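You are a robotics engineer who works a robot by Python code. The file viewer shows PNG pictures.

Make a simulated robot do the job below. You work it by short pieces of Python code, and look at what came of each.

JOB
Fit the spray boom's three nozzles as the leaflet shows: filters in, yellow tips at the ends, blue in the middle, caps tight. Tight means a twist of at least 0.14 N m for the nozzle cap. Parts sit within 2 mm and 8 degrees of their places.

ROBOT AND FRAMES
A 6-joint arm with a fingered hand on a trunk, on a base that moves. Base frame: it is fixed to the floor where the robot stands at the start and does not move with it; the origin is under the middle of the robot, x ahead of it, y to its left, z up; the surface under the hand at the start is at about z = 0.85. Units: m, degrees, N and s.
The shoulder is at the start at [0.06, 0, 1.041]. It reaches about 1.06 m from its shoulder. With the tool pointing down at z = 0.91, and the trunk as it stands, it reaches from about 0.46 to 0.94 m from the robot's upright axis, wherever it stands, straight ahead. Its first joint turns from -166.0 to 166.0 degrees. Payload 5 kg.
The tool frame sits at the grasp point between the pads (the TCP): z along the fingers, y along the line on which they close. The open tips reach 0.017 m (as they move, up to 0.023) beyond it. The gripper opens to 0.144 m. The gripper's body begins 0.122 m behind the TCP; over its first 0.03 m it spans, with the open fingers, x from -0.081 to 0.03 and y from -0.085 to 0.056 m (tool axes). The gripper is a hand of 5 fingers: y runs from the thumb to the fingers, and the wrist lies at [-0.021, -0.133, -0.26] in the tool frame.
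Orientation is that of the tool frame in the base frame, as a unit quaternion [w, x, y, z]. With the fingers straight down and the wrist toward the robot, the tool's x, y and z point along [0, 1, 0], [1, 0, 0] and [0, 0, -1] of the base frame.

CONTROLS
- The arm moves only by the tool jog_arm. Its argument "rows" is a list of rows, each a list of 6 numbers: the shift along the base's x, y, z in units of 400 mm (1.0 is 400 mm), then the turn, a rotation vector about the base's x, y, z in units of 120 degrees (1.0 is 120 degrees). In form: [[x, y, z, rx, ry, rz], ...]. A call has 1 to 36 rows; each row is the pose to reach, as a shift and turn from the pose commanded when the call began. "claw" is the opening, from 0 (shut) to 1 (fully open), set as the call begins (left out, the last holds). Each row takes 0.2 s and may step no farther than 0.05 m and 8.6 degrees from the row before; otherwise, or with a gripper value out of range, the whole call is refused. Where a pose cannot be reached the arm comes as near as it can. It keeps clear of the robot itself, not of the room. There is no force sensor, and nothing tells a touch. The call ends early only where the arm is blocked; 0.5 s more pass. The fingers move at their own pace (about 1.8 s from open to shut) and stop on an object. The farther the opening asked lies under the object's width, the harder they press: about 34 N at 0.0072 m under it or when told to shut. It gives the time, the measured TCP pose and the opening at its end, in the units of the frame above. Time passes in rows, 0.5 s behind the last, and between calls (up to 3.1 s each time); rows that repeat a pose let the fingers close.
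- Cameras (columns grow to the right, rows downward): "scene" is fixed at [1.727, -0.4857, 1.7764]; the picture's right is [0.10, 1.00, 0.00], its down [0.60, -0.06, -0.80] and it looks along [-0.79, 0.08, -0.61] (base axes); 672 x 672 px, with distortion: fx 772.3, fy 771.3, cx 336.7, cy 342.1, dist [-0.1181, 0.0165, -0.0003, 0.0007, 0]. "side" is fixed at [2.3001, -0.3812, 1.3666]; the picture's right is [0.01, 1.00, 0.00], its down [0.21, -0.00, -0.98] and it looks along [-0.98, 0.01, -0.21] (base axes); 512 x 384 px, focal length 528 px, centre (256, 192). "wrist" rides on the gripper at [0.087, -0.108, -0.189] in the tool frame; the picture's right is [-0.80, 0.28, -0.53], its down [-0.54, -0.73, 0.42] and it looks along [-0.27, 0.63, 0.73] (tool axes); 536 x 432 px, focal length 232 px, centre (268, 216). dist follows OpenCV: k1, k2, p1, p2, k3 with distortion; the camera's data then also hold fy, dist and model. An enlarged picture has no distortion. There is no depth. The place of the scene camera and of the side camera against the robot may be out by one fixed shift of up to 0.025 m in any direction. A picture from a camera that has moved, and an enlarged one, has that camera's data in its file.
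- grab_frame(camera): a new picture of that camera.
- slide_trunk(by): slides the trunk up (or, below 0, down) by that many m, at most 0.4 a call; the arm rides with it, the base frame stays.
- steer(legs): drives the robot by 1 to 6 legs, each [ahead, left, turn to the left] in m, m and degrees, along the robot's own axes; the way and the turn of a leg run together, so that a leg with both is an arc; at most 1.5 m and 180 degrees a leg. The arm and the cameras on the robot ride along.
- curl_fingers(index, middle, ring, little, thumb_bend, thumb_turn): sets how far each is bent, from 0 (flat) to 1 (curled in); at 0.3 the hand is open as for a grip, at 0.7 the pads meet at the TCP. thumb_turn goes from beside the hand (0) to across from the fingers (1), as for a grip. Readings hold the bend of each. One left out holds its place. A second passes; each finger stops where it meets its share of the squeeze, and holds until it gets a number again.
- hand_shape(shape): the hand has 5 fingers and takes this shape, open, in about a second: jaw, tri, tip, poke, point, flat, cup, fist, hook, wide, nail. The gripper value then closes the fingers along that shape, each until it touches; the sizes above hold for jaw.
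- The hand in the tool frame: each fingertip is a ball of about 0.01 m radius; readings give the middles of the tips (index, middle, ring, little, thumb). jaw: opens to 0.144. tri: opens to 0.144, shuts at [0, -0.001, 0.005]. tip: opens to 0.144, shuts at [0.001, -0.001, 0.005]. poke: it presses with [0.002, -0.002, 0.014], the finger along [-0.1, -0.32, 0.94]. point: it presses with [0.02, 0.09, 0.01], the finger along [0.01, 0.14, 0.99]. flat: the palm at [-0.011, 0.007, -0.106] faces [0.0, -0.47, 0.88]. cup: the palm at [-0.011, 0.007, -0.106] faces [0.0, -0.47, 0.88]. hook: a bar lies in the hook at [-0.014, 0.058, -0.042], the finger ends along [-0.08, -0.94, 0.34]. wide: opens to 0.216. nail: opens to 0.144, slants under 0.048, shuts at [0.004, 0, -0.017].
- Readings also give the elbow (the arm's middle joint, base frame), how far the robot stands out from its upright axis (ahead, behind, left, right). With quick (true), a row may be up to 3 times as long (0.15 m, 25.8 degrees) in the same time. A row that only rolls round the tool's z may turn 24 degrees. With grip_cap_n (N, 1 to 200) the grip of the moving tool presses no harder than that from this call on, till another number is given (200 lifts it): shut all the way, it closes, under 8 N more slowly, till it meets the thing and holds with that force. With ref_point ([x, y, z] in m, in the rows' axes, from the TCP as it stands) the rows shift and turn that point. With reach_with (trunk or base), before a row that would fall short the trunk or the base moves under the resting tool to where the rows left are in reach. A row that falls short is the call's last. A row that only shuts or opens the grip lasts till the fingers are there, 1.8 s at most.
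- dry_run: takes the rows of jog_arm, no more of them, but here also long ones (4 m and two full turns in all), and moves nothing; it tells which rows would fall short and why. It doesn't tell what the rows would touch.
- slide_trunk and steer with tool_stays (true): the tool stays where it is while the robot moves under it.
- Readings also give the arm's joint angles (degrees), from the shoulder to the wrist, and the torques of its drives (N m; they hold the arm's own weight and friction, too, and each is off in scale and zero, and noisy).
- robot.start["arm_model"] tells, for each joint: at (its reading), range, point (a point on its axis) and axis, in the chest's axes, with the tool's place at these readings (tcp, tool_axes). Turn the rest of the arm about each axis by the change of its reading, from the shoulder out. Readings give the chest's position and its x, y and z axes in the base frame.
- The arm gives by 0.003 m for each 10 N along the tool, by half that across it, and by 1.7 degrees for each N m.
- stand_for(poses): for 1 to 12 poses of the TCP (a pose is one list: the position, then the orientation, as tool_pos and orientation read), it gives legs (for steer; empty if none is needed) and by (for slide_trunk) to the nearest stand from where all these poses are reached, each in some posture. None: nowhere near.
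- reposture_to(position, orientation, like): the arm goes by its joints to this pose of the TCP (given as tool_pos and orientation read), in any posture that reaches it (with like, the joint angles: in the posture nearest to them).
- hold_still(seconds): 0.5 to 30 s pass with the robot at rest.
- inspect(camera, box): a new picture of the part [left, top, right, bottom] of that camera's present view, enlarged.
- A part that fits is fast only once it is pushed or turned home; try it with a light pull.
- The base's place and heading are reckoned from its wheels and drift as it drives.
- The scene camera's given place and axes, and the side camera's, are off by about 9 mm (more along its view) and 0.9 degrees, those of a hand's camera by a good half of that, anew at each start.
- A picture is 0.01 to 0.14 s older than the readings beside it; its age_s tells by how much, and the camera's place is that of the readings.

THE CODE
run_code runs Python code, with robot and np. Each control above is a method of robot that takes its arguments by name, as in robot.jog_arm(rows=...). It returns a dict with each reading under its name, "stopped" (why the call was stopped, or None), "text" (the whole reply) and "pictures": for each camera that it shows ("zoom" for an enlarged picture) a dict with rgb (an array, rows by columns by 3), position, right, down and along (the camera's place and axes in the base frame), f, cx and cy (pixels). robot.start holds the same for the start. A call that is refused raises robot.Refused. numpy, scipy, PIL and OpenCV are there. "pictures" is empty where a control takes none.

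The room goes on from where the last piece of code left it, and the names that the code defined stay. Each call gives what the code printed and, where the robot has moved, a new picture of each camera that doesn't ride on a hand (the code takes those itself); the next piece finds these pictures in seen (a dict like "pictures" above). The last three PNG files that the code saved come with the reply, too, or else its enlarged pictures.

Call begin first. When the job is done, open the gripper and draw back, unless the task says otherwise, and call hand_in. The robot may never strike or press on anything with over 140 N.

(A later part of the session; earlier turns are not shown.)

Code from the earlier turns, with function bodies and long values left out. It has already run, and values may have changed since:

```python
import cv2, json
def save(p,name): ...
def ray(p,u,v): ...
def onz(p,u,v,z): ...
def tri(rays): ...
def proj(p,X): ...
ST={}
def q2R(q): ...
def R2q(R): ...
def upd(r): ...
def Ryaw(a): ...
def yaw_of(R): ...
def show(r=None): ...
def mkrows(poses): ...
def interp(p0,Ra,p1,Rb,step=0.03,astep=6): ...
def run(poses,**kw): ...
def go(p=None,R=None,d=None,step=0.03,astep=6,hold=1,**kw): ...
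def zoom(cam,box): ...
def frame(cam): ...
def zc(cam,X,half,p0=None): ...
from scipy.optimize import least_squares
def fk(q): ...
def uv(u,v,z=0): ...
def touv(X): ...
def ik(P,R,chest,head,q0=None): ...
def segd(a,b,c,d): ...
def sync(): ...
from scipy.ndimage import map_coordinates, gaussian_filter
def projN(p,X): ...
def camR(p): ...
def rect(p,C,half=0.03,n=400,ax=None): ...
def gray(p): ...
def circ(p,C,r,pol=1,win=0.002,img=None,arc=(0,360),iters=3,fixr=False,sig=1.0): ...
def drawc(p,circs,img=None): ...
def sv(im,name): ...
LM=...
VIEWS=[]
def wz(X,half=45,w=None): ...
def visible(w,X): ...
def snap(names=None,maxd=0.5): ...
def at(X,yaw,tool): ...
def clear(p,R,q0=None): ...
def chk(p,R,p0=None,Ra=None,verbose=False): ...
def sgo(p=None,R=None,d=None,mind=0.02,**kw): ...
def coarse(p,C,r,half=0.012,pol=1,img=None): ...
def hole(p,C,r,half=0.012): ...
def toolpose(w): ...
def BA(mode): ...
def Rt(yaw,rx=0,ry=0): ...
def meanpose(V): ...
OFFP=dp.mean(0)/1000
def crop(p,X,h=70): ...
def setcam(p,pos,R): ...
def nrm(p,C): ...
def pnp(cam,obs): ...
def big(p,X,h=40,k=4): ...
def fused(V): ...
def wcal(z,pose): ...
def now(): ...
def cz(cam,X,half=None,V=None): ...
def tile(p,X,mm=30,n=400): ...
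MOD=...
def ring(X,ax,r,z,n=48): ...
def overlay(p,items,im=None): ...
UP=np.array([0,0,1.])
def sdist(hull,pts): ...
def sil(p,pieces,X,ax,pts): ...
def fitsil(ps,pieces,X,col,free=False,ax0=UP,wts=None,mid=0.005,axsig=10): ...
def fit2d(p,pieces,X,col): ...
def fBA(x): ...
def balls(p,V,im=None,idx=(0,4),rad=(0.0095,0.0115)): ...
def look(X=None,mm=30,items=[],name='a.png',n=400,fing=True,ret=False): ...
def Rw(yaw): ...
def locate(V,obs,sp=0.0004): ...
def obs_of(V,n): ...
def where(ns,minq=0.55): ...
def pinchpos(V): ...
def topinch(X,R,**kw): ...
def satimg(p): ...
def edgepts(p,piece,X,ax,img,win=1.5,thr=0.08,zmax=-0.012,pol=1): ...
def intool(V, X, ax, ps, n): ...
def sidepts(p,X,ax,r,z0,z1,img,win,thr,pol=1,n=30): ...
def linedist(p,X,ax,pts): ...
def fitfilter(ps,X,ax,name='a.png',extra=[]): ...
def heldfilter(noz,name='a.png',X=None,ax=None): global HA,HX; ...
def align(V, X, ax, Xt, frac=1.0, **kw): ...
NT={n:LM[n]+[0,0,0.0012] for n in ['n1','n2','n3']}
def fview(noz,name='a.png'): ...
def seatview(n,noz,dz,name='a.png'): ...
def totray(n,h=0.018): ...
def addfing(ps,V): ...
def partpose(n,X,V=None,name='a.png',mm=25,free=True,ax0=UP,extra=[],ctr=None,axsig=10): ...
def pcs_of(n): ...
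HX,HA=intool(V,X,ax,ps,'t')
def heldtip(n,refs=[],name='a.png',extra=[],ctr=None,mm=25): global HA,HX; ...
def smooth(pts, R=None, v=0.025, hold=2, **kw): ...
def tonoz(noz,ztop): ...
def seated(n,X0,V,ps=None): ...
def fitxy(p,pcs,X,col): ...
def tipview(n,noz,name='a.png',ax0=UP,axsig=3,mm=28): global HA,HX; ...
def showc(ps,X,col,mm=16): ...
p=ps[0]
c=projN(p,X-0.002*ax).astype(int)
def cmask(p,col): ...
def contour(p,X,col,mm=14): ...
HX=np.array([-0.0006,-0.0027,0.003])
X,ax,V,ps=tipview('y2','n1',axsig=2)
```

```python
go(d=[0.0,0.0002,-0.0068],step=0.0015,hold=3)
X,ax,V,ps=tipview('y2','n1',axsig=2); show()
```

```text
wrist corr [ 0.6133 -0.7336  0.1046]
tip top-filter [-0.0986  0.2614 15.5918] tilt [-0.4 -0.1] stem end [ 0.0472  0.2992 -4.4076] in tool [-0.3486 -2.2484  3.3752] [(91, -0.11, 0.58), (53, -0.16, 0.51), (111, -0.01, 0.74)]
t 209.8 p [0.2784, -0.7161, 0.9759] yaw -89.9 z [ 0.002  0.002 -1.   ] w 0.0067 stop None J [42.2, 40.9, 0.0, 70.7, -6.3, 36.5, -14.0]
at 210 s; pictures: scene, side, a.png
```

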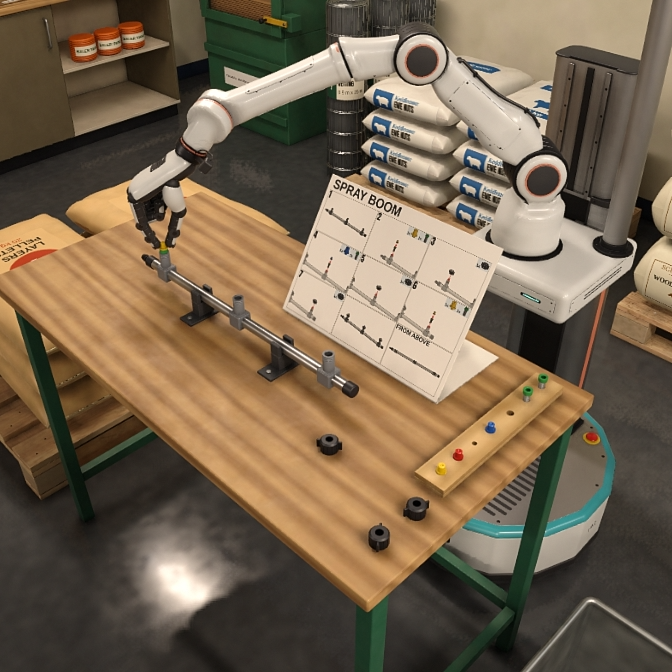

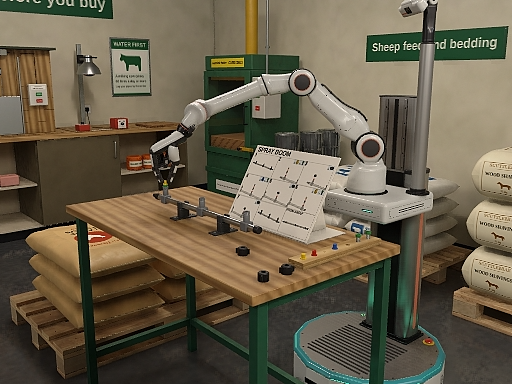

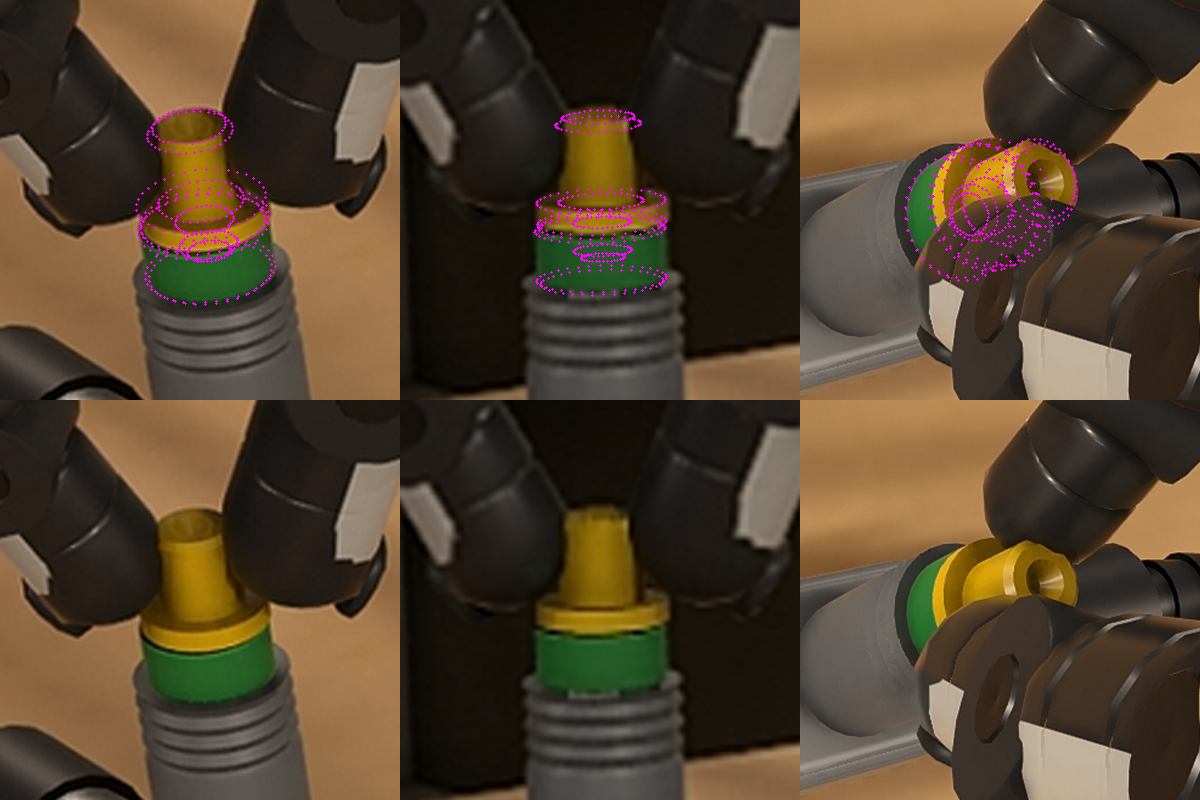

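```python
go(d=[0,0,-0.0004],hold=1)
go(claw=0.026/0.144+0.005,hold=5); show()
go(d=[0,0,0.03],step=0.008,hold=3)
X,ax,V,ps=seatview('y2','n1',0.023)
TT={'n1':X.copy()}
```

```text
t 212.7 p [0.2795, -0.7181, 0.9761] yaw -89.9 z [-0.     0.002 -1.   ] w 0.0267 stop None J [42.2, 41.0, 0.0, 70.6, -6.3, 36.5, -14.0]
top [ 0.278  -0.7148  0.972 ] tilt deg [-0.1 -0.2] in tool mm [ 0.23 -2.03 34.04] [(165, 0.18, 0.78), (91, 0.23, 0.48), (103, 0.03, 0.83)]
top-nozzle [ 0.4595  0.1851 22.8454]
at 214 s; pictures: scene, side, a.png
```

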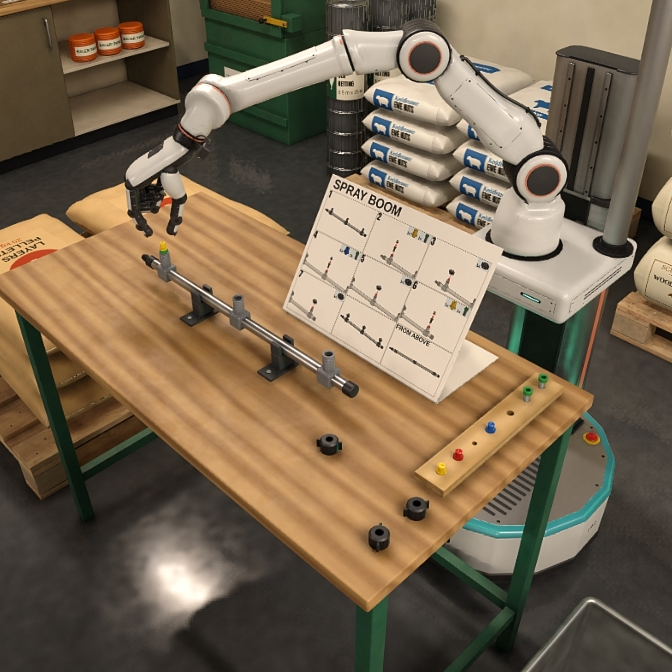

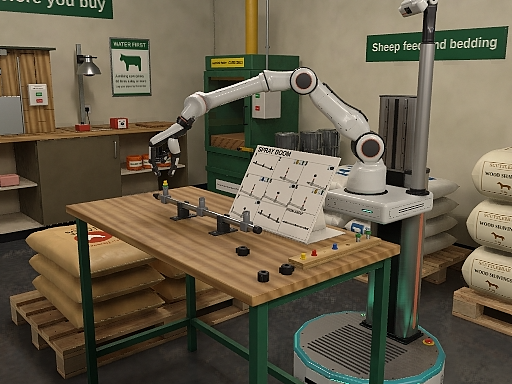

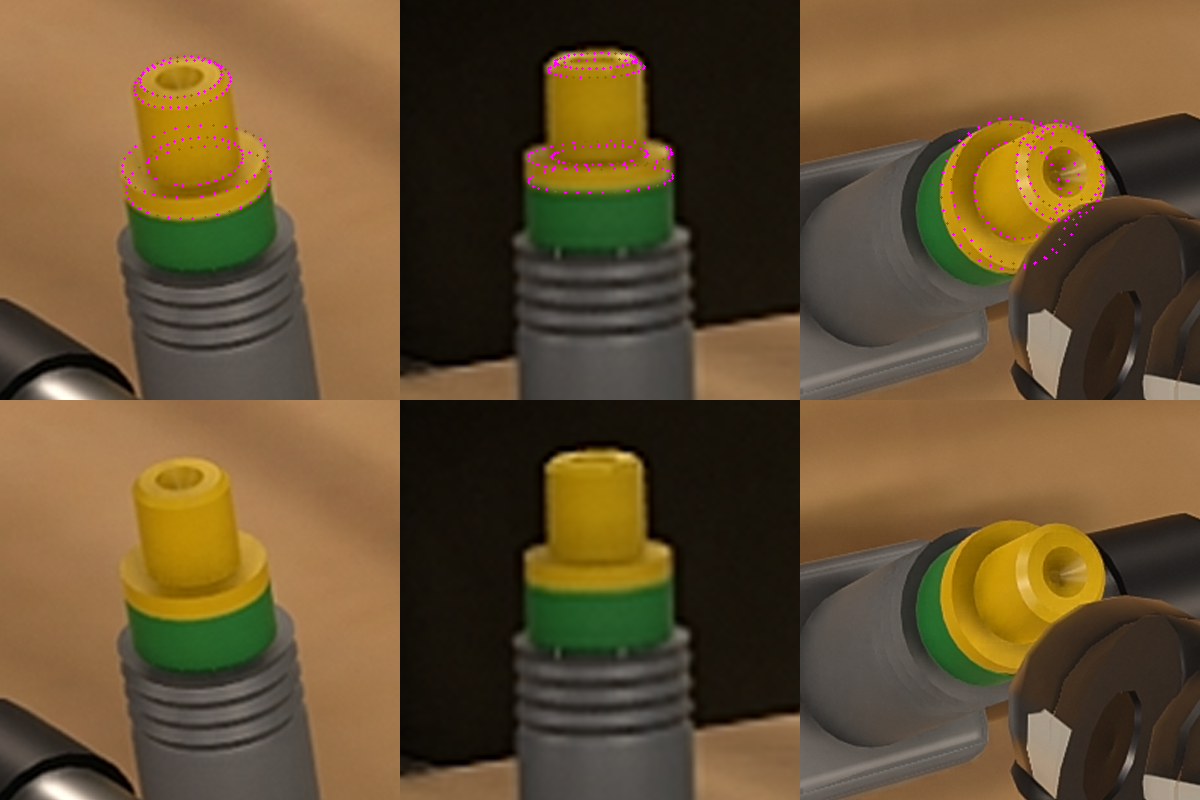

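```python
ims=[]
for n in ['c1','c2','c3']:
    best=None
    for V0 in VIEWS:
        if n in V0['z']:
            z=wcal(V0['z'][n],fused(V0)); d=LM[n]-z['position']; el=-d[2]/np.linalg.norm(d)
            if best is None or el>best[0]: best=(el,z)
    ims.append(rect(best[1],LM[n]-[0,0,0.004]))
sv(np.hstack(ims),'b.png')
sgo(p=[ST['cp'][0],ST['cp'][1],1.03],claw=0.044/0.144+0.005)
R50=Rw(-50)
sgo(uv(0.0,0.79,1.03),Rw(-70),step=0.04); sgo(uv(0.35,0.826,1.03),R50,step=0.04)
topinch(LM['c1']+[0,0,0.02],R50,step=0.02,hold=3)
V=where(['c1','c2']); e=pinchpos(V)-LM['c1']; print(e*1000); show(); print(ST['r']['fingertips'])
look(LM['c1'],mm=40);
```

```text
c1 q 0.94; c2 q 1.00; corr [0.3065 0.2093 0.3732]
[-0.0678 -0.4968 20.0755]
t 222.6 p [0.7985, -0.4105, 0.8967] yaw -50.1 z [ 0.0007 -0.0019 -1.    ] w 0.0437 stop None J [-6.3, 32.9, 0.0, 96.1, -19.4, 16.8, 15.5]
[[0.0008, 0.0321, 0.0056], [-0.0114, -0.0046, -0.0675], [-0.0347, -0.0103, -0.0785], [-0.0511, -0.0123, -0.088], [0.0002, -0.0343, 0.0038]]
at 223 s; pictures: scene, side, b.png, a.png
```

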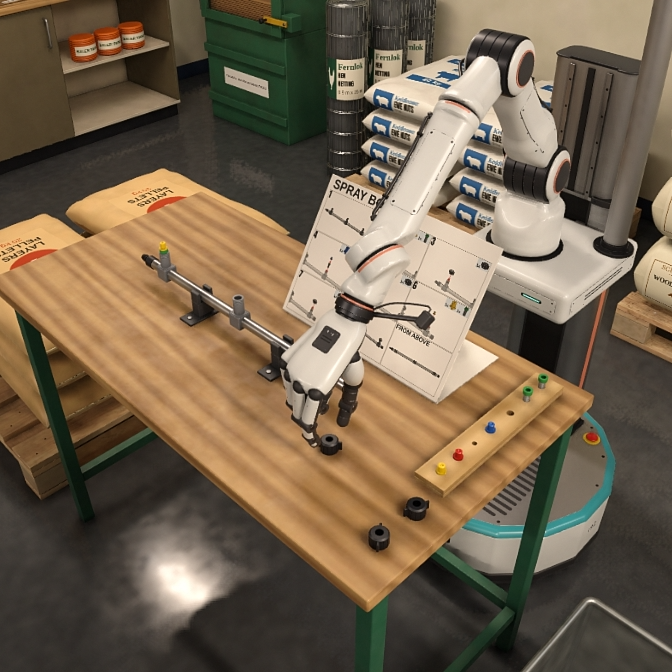

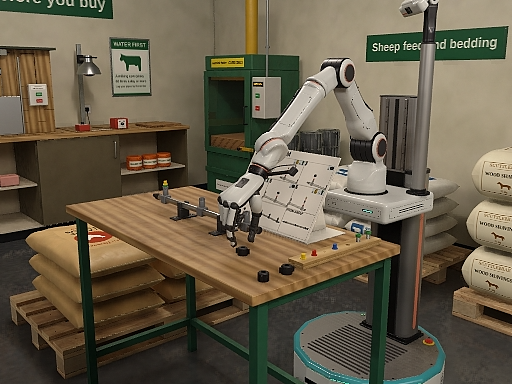

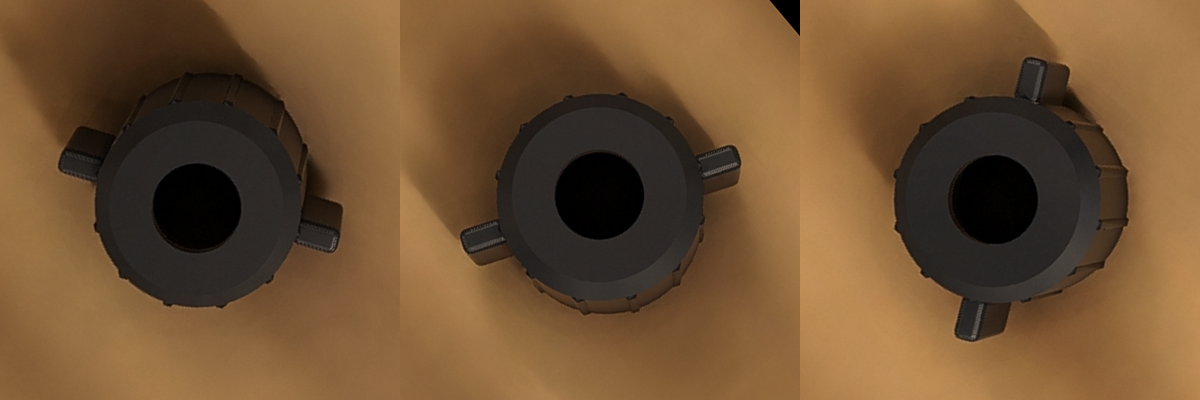

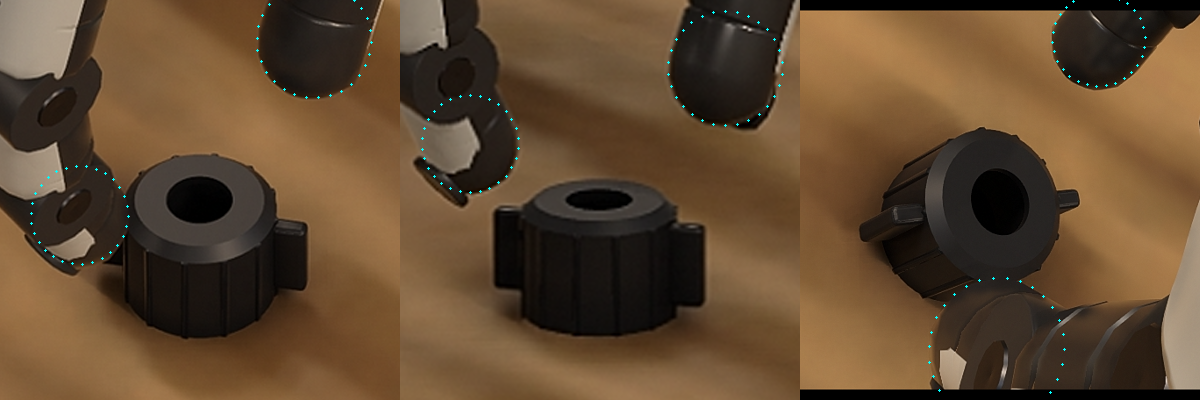

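```python
WING={'c1':73.5,'c2':106.8,'c3':-13.7}
go(d=[-e[0]*0.7,-e[1]*0.7,-e[2]-0.008],step=0.006,hold=3)
V=where(['c1','c2']); e=pinchpos(V)-LM['c1']; print(e*1000); show()
look(LM['c1']-[0,0,0.008],mm=40,name='b.png');
r=go(claw=0,grip_cap_n=8,hold=8); show(); print(r['fingertips'])
look(LM['c1']-[0,0,0.008],mm=40,items=[('c',LM['c1'],UP)]);
```

```text
c1 q 0.96; c2 q 1.00; corr [-0.1627 -0.1644 -0.3007]
[-0.3593  0.5372 -8.5347]
t 224.3 p [0.7982, -0.4078, 0.8689] yaw -50.1 z [ 0.0007 -0.0019 -1.    ] w 0.0437 stop None J [-6.4, 35.4, 0.0, 96.7, -22.7, 13.3, 20.7]
t 227.1 p [0.7983, -0.4082, 0.8691] yaw -50.1 z [ 0.0007 -0.0019 -1.    ] w 0.0239 stop None J [-6.4, 35.5, 0.0, 96.6, -22.6, 13.3, 20.6]
[[0.0004, 0.0202, 0.0067], [-0.0125, -0.0031, -0.0832], [-0.0365, -0.0074, -0.0929], [-0.0531, -0.0068, -0.0998], [0.0003, -0.025, 0.0045]]
at 227 s; pictures: scene, side, b.png, a.png
```

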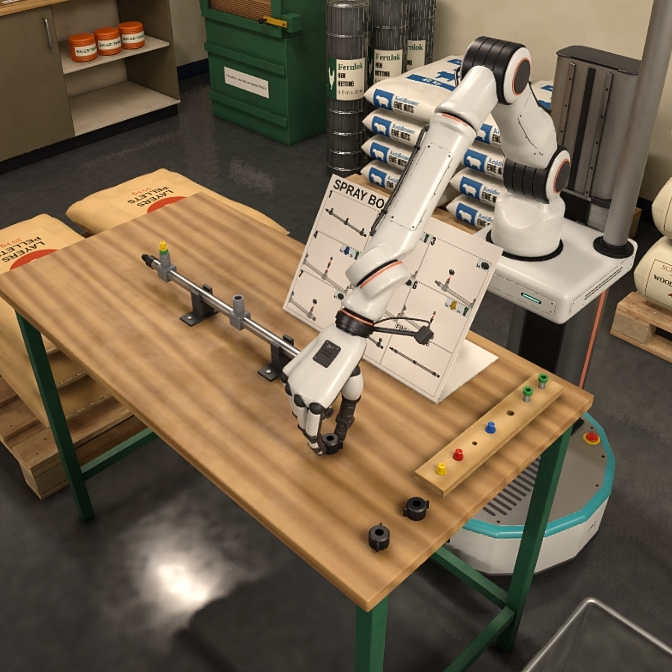

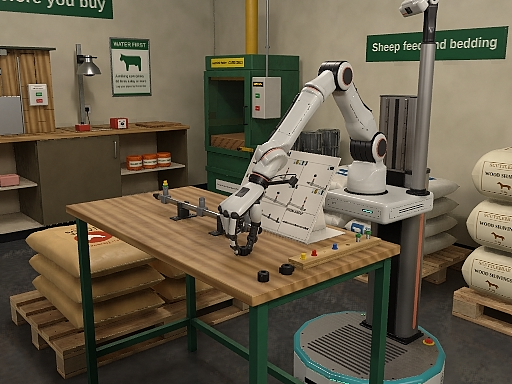

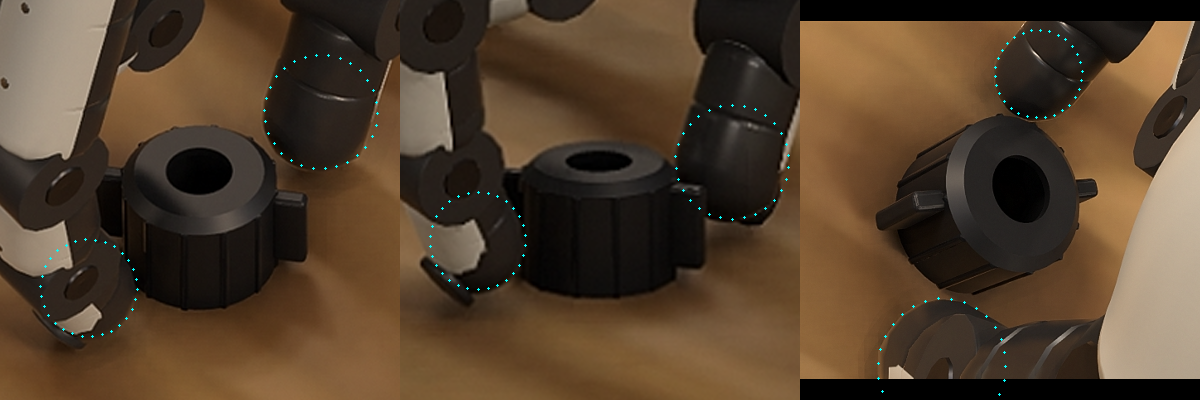

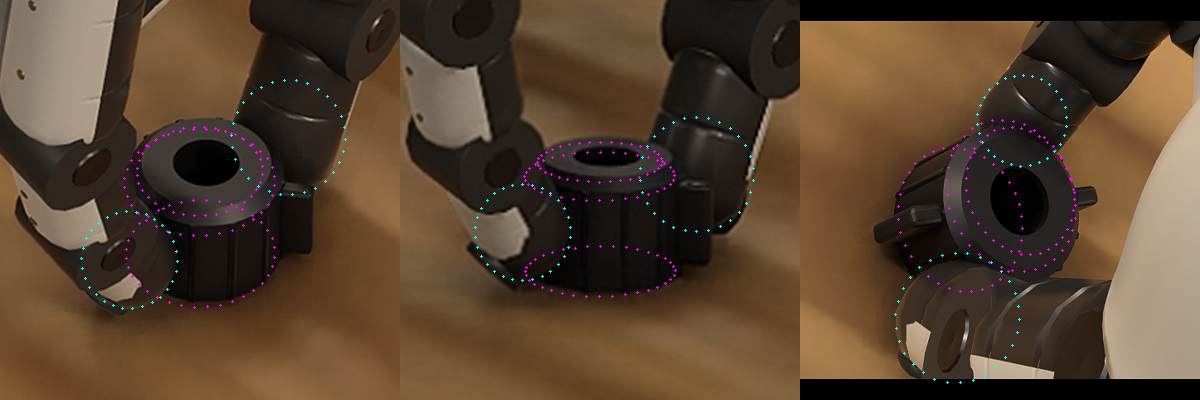

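```python
CAPR=dict(h=0.0066,f=0.0125,o=0.015,zc=-0.0028,H=0.023)
def fmask(p,q):
    keep=np.ones(len(q),bool)
    for A,Bq,rr in p.get('fing',[]):
        a2,b2=projN(p,A),projN(p,Bq); kk=p['f']/((A-p['position'])@p['along'])
        s=np.clip((q-a2)@(b2-a2)/((b2-a2)@(b2-a2)),0,1); keep&=np.linalg.norm(q-a2-s[:,None]*(b2-a2),axis=1)>rr*kk
    return keep
def capedges(p,X,ax,win,g,bottom=True):
    k=p['f']/((X-p['position'])@p['along'])/1000; out=[]
    for key,r,z,pol,thr in [('h',CAPR['h'],0,1,0.25),('b',CAPR['o'],-CAPR['H'],1,0.25),('t',CAPR['o'],CAPR['zc'],1,0.3)]:
        if key=='b' and not bottom: continue
        P3=ring(X,ax,r,z,90); P=projN(p,P3); T=np.roll(P,-1,0)-np.roll(P,1,0); T/=np.linalg.norm(T,axis=1,keepdims=True); N=np.stack([T[:,1],-T[:,0]],1)
        if np.mean(np.sum((P-P.mean(0))*N,1))<0: N=-N
        rad=(P3-P3.mean(0))/r; vd=p['position']-X; el=vd@ax/np.linalg.norm(vd); vd=vd-ax*(vd@ax); vd/=np.linalg.norm(vd); face=rad@vd
        keep=fmask(p,P) if key!='h' else np.ones(len(P),bool)
        if key=='b': keep&=face>0.3
        if key=='t': keep&=(face<-0.2)&(el>0.72)
        P,N=P[keep],N[keep]
        if not len(P): continue
        s=np.linspace(-win,win,41)*k; Q=P[:,None]+N[:,None]*s[None,:,None]
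        v=map_coordinates(g,[Q[...,1]-.5,Q[...,0]-.5],order=1,mode='nearest'); dv=pol*np.gradient(v,axis=1)/(2*win/40)
        j=dv.argmax(1); ok=(dv.max(1)>thr)&(j>1)&(j<39)
        if ok.sum()>3: out.append((key,r,z,Q[np.arange(len(P)),j][ok],k))
    return out
def ringd(p,X,ax,r,z,pts): return sdist(projN(p,ring(X,ax,r,z,72)),pts)
def fitcap(ps,X,ax=UP,wins=(2.5,1.5,0.8),bottom=True,axsig=10,verbose=True):
    gs=[gaussian_filter(np.sqrt(gray(p))/3,0.8) for p in ps]; x=np.r_[X,ax[:2]/50]
    for win in wins:
        ax=np.r_[x[3:]*50,1];ax/=np.linalg.norm(ax)
        E=[capedges(p,x[:3],ax,win,g,bottom) for p,g in zip(ps,gs)]
        def f(x):
            ax=np.r_[x[3:]*50,1];ax/=np.linalg.norm(ax)
            return np.concatenate([ringd(p,x[:3],ax,r,z,q)/k for p,e in zip(ps,E) for key,r,z,q,k in e]+[x[3:]*50*57/axsig])
        x=least_squares(f,x,x_scale=1e-3,loss='cauchy',f_scale=0.2).x
    ax=np.r_[x[3:]*50,1];ax/=np.linalg.norm(ax)
    if verbose: print('cap',x[:3],'tilt',np.degrees(ax[:2]).round(1),[[(key,len(q),round(float(np.median(ringd(p,x[:3],ax,r,z,q)/k)),2)) for key,r,z,q,k in e] for p,e in zip(ps,E)])
    return x[:3],ax
def capmod(): return [[(CAPR['h'],0),(CAPR['f'],0),(CAPR['o'],CAPR['zc']),(CAPR['o'],-CAPR['H'])]]
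def bright(im): return (255*(im/255.)**0.6).astype(np.uint8)
def capview(X,ax=UP,refs=[],name='a.png',extra=[],ctr=None,mm=32,V=None,**kw):
    global HX,HA
    V=V or (where(refs) if refs else now()); ps=addfing([cz('scene',X),cz('side',X),cz('wrist',X,V=V)],V)
    X,ax=fitcap(ps,X,ax,**kw); HX,HA=intool(V,X,ax,ps,'c'); print(' in tool',HX*1000,np.degrees(HA[:2]).round(1),'w',ST['r']['grip_width'])
    c=X-0.012*ax if ctr is None else ctr
    if name: sv(np.vstack([np.hstack([overlay(t,[(capmod(),X,ax)]+extra,bright(t['rgb'])) for t in [tile(p,c,mm) for p in ps]]),np.hstack([bright(tile(p,c,mm)['rgb']) for p in ps])]),name)
    return X,ax,V,ps
V=where(['c2']); fitcap([cz('scene',LM['c2']),cz('side',LM['c2']),wcal(VIEWS[22]['z']['c2'],fused(VIEWS[22]))],LM['c2']); print(LM['c2'])
go(d=[0,0,0.008],step=0.002,hold=0); go(d=[0,0,0.022],step=0.006,hold=3); show(); print(ST['r']['fingertips'])
X,ax,V,ps=capview(LM['c1']+[-0.001,0.0015,0.03],refs=['c2'])
```

```text
c2 q 1.00; corr [-0.1109 -0.4229 -0.0607]
cap [ 0.9532 -0.2872  0.8734] tilt [-0.6 -1.1] [[('h', 90, 0.03), ('b', 30, 0.51), ('t', 25, 0.54)], [('h', 90, -0.02), ('b', 36, 0.52)], [('h', 90, -0.1), ('b', 31, 0.06), ('t', 22, 0.69)]]
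[ 0.9531 -0.2872  0.8734]
t 229.7 p [0.7998, -0.4085, 0.8998] yaw -50.1 z [ 0.0007 -0.0019 -1.    ] w 0.0239 stop None J [-6.4, 32.6, 0.0, 96.2, -19.4, 17.0, 15.5]
[[0.0004, 0.0202, 0.0067], [-0.0125, -0.0031, -0.0832], [-0.0365, -0.0074, -0.0929], [-0.0531, -0.0068, -0.0998], [0.0003, -0.025, 0.0045]]
c2 q 1.00; corr [ 0.0902 -0.137   0.0742]
cap [ 0.7976 -0.4066  0.9043] tilt [-1.8  0.4] [[('h', 90, -0.02), ('b', 24, 0.33)], [('h', 90, 0.0), ('b', 29, 0.52)], [('h', 67, 0.01), ('b', 17, 0.36), ('t', 21, 0.61)]]
 in tool [ 0.1268 -2.5583 -4.6951] [-1.1 -1.4] w 0.0239
at 230 s; pictures: scene, side, a.png
```

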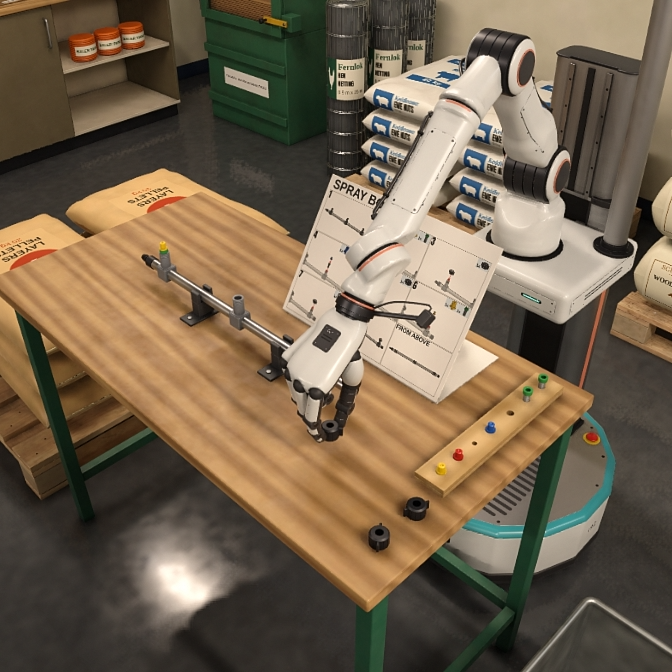

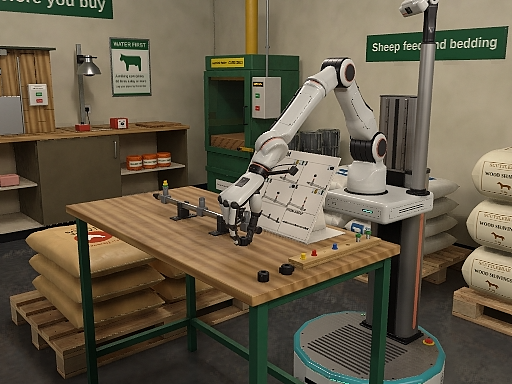

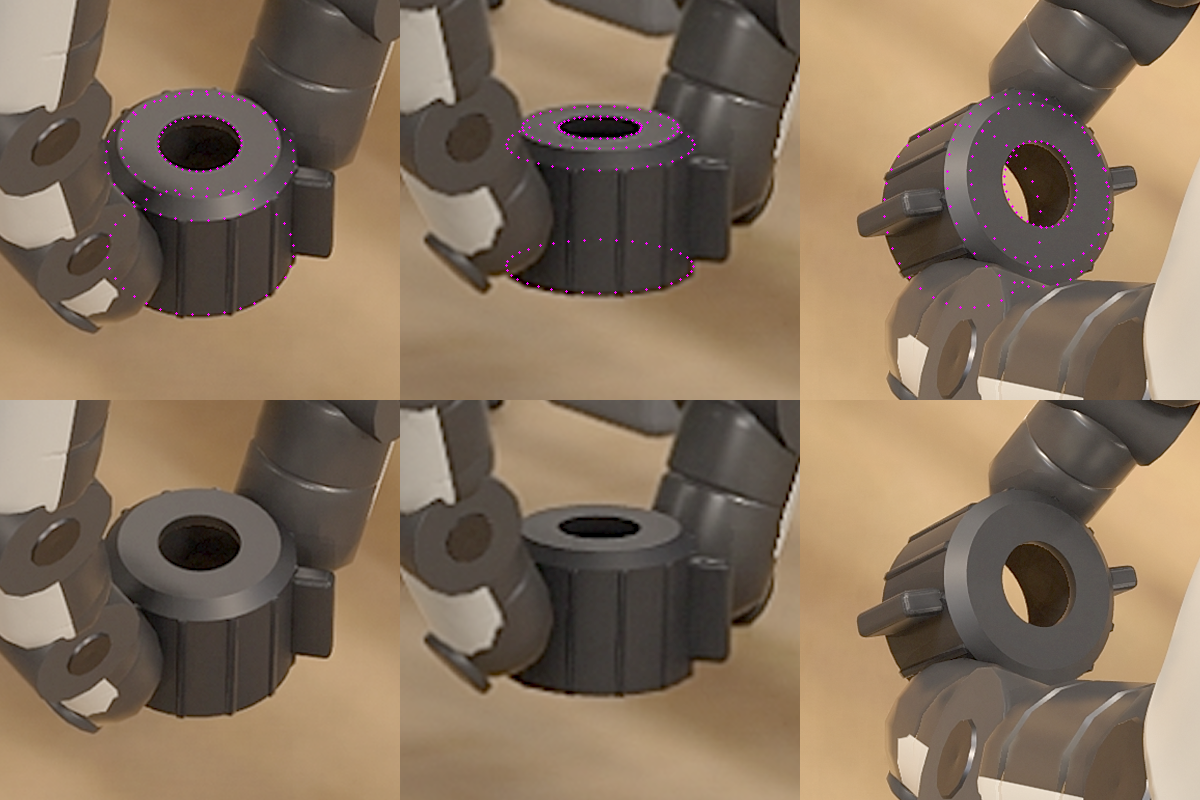

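```python
CAPR.update(o=0.0154,H=0.0233)
fitcap([cz('scene',LM['c2']),cz('side',LM['c2']),wcal(VIEWS[22]['z']['c2'],fused(VIEWS[22]))],LM['c2'])
X,ax=fitcap(ps,X,ax); HX,HA=intool(V,X,ax,ps,'c')
def captonoz(noz,R):
    t=touv(ST['cp']); tgt=NT[noz]+[0,0,0.023+0.0233+0.006]-R.apply(HX)-OFFP
    smooth([uv(t[0],t[1],0.98),uv(t[0]-0.02,min(t[1],0.83),1.04)],hold=0)
    smooth([uv(touv(tgt)[0]+0.03,0.76,1.04),tgt+[0,0,0.015],tgt],R=R,v=0.035,hold=3)
captonoz('n1',R50); show()
def stack(noz): return [(MOD['t'],TT[noz],UP),([[(0.0108,0)]],NT[noz],UP)]
def capover(noz,n,name='a.png',**kw):
    V=now(); P,R=V['pose']; X=P+R.apply(HX)
    X,ax,V,ps=capview(X,R.apply(HA),V=V,extra=stack(noz),ctr=(X+NT[noz])/2,mm=36,name=name,**kw)
    print('cap top-noz',(X-NT[noz])*1000,'bottom',(X-CAPR['H']*ax-NT[noz])*1000,'tip',(TT[noz]-NT[noz])*1000)
    return X,ax,V,ps
X,ax,V,ps=capover('n1','y2')
```

```text
cap [ 0.9531 -0.2873  0.8734] tilt [-0.  -0.1] [[('h', 90, 0.0), ('b', 34, 0.1), ('t', 35, 0.24)], [('h', 90, -0.04), ('b', 36, 0.11)], [('h', 90, -0.07), ('b', 33, 0.02), ('t', 37, 0.21)]]
cap [ 0.7975 -0.4066  0.9043] tilt [-1.1  1.2] [[('h', 90, 0.01), ('b', 25, -0.03)], [('h', 90, -0.03), ('b', 31, 0.11)], [('h', 67, -0.07), ('b', 18, 0.14), ('t', 29, 0.16)]]
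t 238.8 p [0.2779, -0.7167, 0.9981] yaw -50.1 z [ 0.0019  0.0007 -1.    ] w 0.0242 stop None J [48.6, 50.9, 0.0, 50.8, 14.9, 66.2, -79.9]
cap [ 0.2788 -0.716   1.0011] tilt [ 0.2 -0.4] [[('h', 90, 0.02), ('b', 33, 0.21)], [('h', 87, -0.09)], [('h', 71, -0.07), ('b', 16, 0.08), ('t', 30, 0.37)]]
 in tool [ 0.6234 -0.4984 -3.9911] [-0.1  0.5] w 0.0242
cap top-noz [ 1.2521 -1.0328 51.9141] bottom [ 1.1806 -0.8647 28.6148] tip [ 0.4595  0.1851 22.8454]
at 239 s; pictures: scene, side, a.png
```

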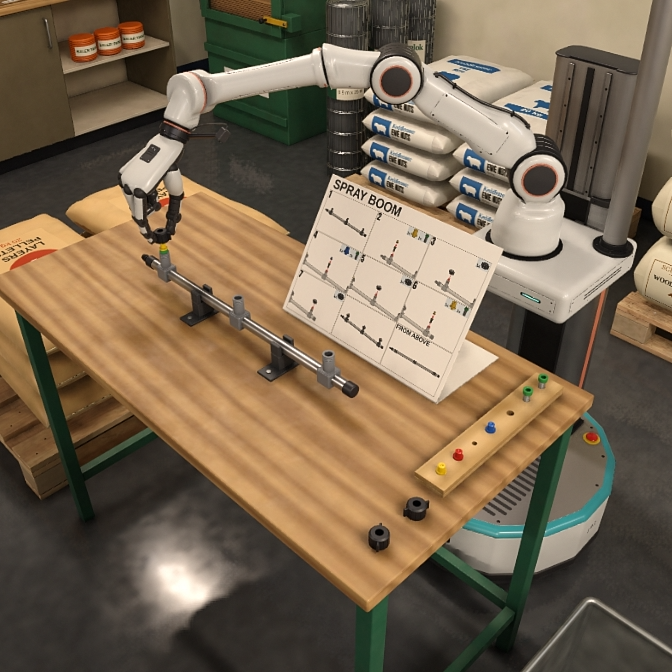

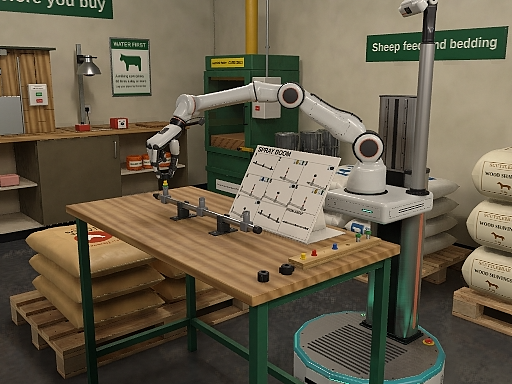

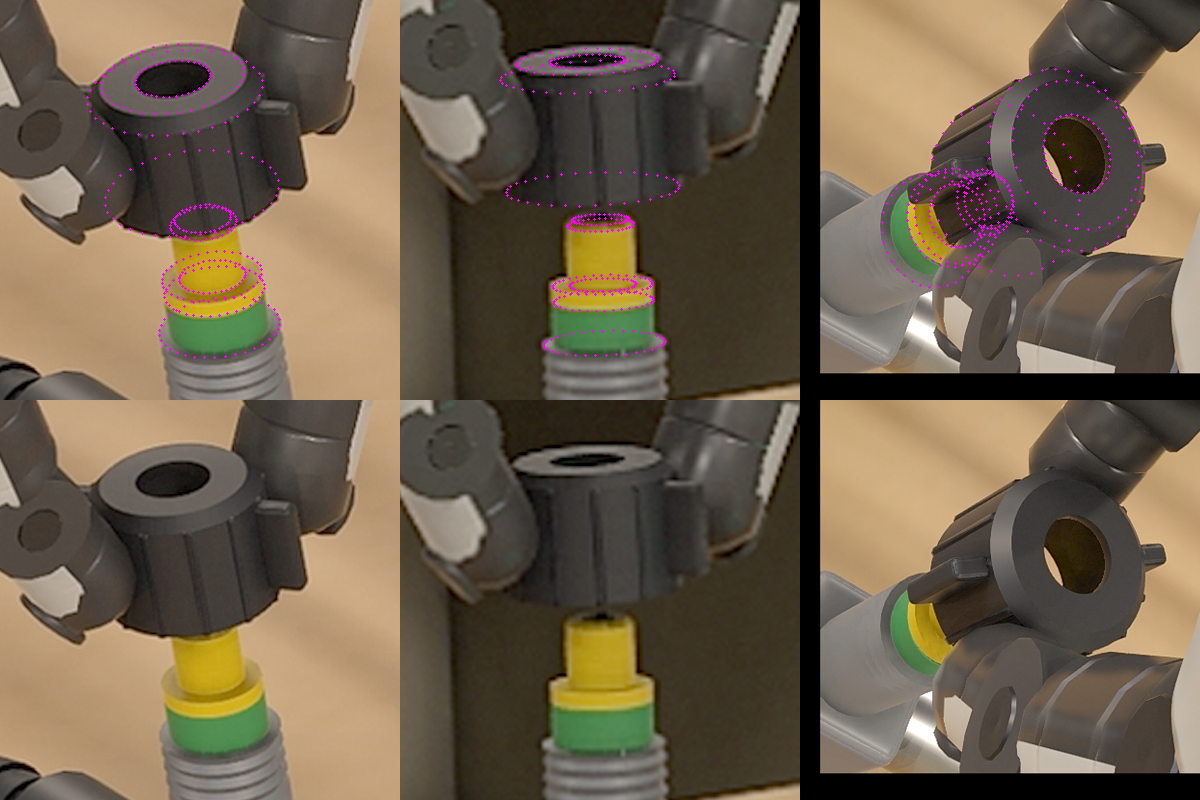

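```python
go(d=[-0.0009,0.001,-0.006],step=0.003,hold=0)
go(d=[0,0,-0.018],step=0.003,hold=3)
X,ax,V,ps=capover('n1','y2',axsig=3); show()
```

```text
cap [ 0.278  -0.7154  0.9761] tilt [-0.3 -0.8] [[('h', 75, -0.08), ('b', 24, 0.34)], [('h', 87, -0.03), ('b', 8, 0.01)], [('h', 71, -0.07), ('b', 17, 0.18), ('t', 28, 0.36)]]
 in tool [ 0.0602 -0.3958 -3.5076] [-0.7  0.5] w 0.0241
cap top-noz [ 0.433  -0.4919 26.8948] bottom [ 0.5729 -0.1546  3.5977] tip [ 0.4595  0.1851 22.8454]
t 242.1 p [0.2785, -0.7158, 0.9723] yaw -50.1 z [ 0.0019  0.0007 -1.    ] w 0.0241 stop None J [48.6, 51.7, 0.0, 52.9, 16.9, 63.3, -80.9]
at 242 s; pictures: scene, side, a.png
```

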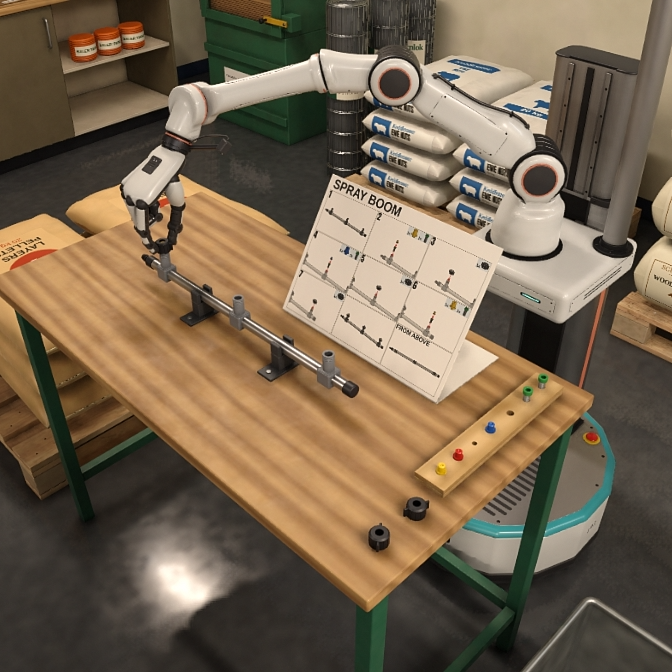

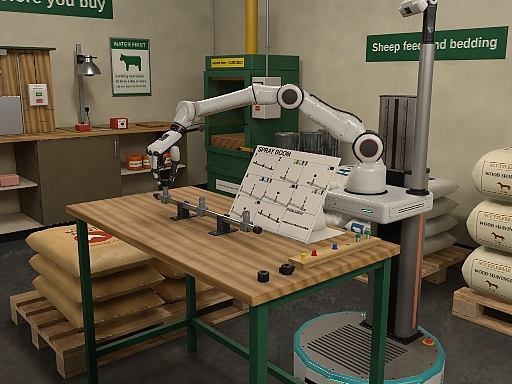

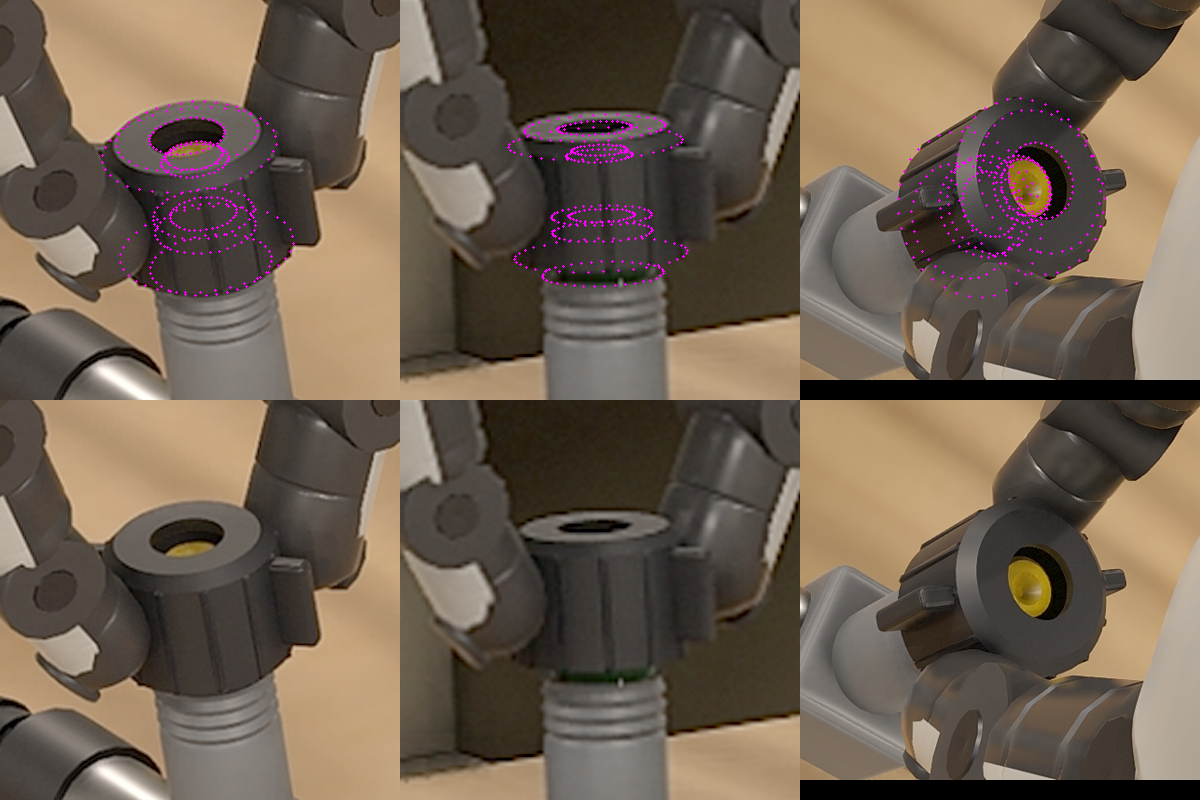

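```python
go(d=[-0.0003,0.0004,-0.005],step=0.0015,hold=3)
X,ax,V,ps=capover('n1','y2',axsig=3,name=None); print('cmd z',ST['cp'][2],ST['r']['joint torques'])
go(d=[0,0,-0.003],step=0.0015,hold=3)
X,ax,V,ps=capover('n1','y2',axsig=3); print('cmd z',ST['cp'][2],ST['r']['joint torques']); show()
```

```text
cap [ 0.2779 -0.7148  0.9721] tilt [ 0.6 -0.1] [[('h', 56, 0.0), ('b', 30, 0.11)], [('h', 38, 0.11), ('b', 8, 0.32)], [('h', 77, 0.08), ('b', 17, 0.11), ('t', 28, 0.34)]]
 in tool [ 0.3749 -0.6233 -3.7305] [0.5 0.6] w 0.0241
cap top-noz [ 0.2914  0.1497 22.869 ] bottom [ 0.0591  0.1965 -0.4297] tip [ 0.4595  0.1851 22.8454]
cmd z 0.9678055194536513 [1.02, -39.48, 1.19, -17.66, 1.92, -0.29, -0.04]
cap [ 0.2778 -0.7148  0.9691] tilt [-1.   0.9] [[('h', 45, 0.09), ('b', 32, 0.03)], [('h', 46, -0.18), ('b', 8, -0.03)], [('h', 65, 0.14), ('b', 18, 0.38), ('t', 32, 0.21)]]
 in tool [-0.0235 -0.7381 -4.1565] [-0.1 -1.2] w 0.0241
cap top-noz [ 0.2637  0.1935 19.9493] bottom [ 0.683  -0.1778 -3.344 ] tip [ 0.4595  0.1851 22.8454]
cmd z 0.9648055194536513 [1.74, -37.08, 1.32, -15.94, 1.3, -0.12, -0.15]
t 244.6 p [0.2793, -0.7154, 0.965] yaw -50.1 z [ 0.0044 -0.0005 -1.    ] w 0.0241 stop None J [48.6, 51.7, 0.0, 53.8, 17.8, 62.3, -81.4]
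at 245 s; pictures: scene, side, a.png
```

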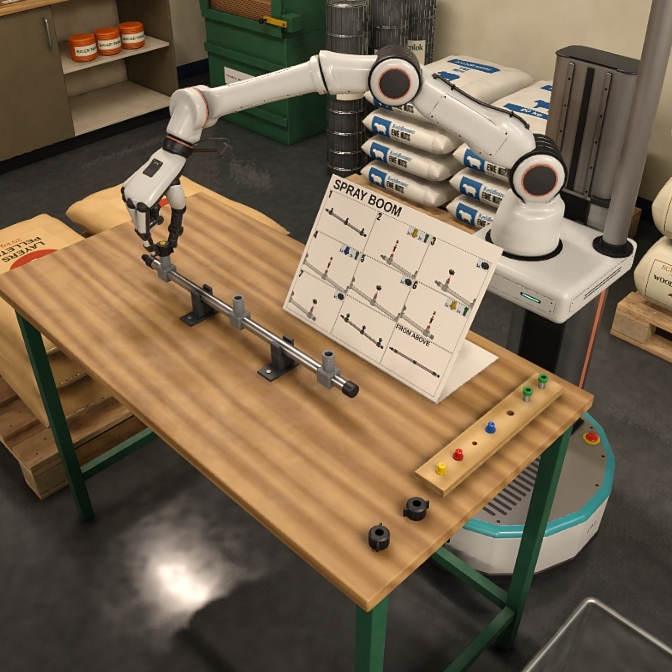

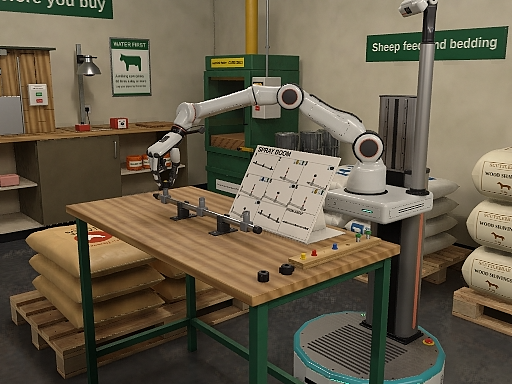

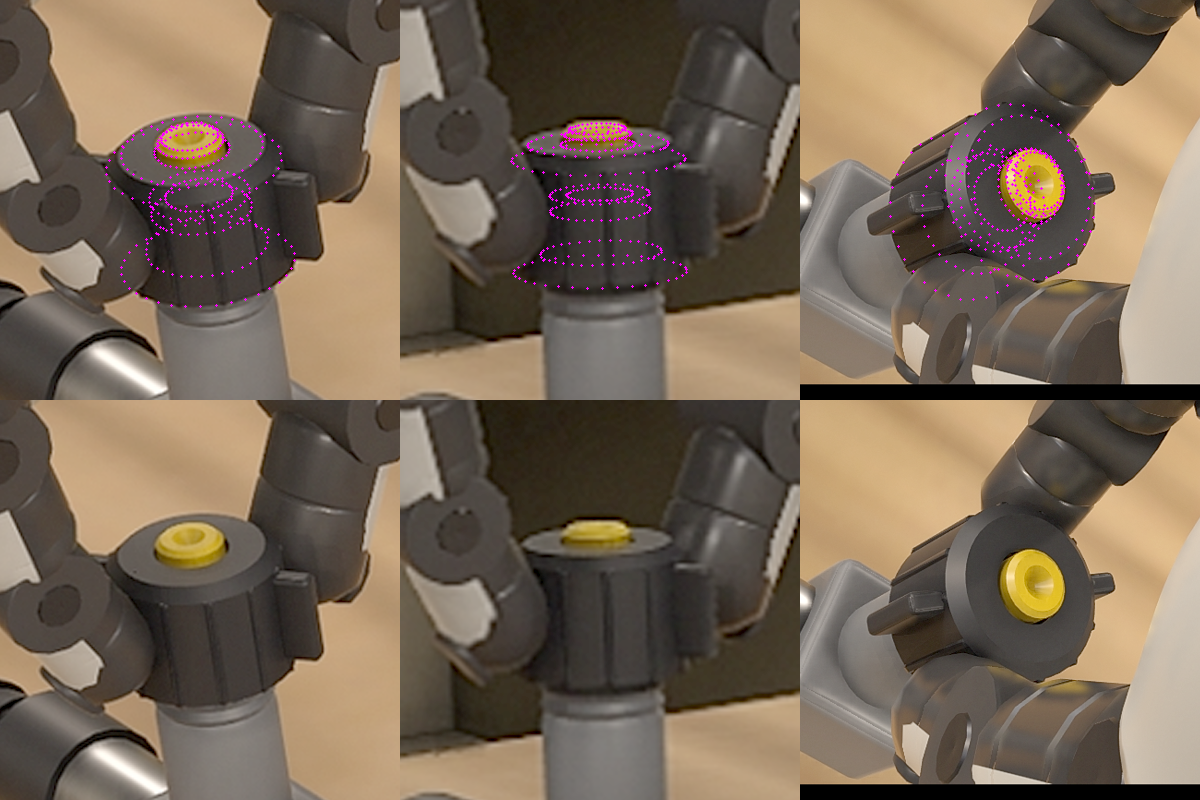

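```python
go(d=[0,0,-0.0015],step=0.00075,hold=3)
X,ax,V,ps=capover('n1','y2',axsig=3); print('cmd z',ST['cp'][2],ST['r']['joint torques']); show()
```

```text
cap [ 0.2779 -0.7148  0.9695] tilt [-0.8 -0.3] [[('h', 48, 0.13), ('b', 33, 0.09)], [('h', 58, 0.11), ('b', 6, -0.13)], [('h', 67, 0.28), ('b', 18, 0.51), ('t', 31, -0.17)]]
 in tool [ 0.0665 -0.6425 -5.3639] [-0.7 -0.1] w 0.0242
cap top-noz [ 0.351   0.1233 20.2923] bottom [ 0.6626  0.2491 -3.0053] tip [ 0.4595  0.1851 22.8454]
cmd z 0.9633055194536514 [1.95, -36.12, 1.2, -14.46, 1.15, -0.27, -0.12]
t 245.7 p [0.2792, -0.7155, 0.9648] yaw -50.1 z [ 0.0044 -0.0005 -1.    ] w 0.0242 stop None J [48.6, 51.9, 0.0, 53.6, 17.7, 62.4, -81.3]
at 246 s; pictures: scene, side, a.png
```

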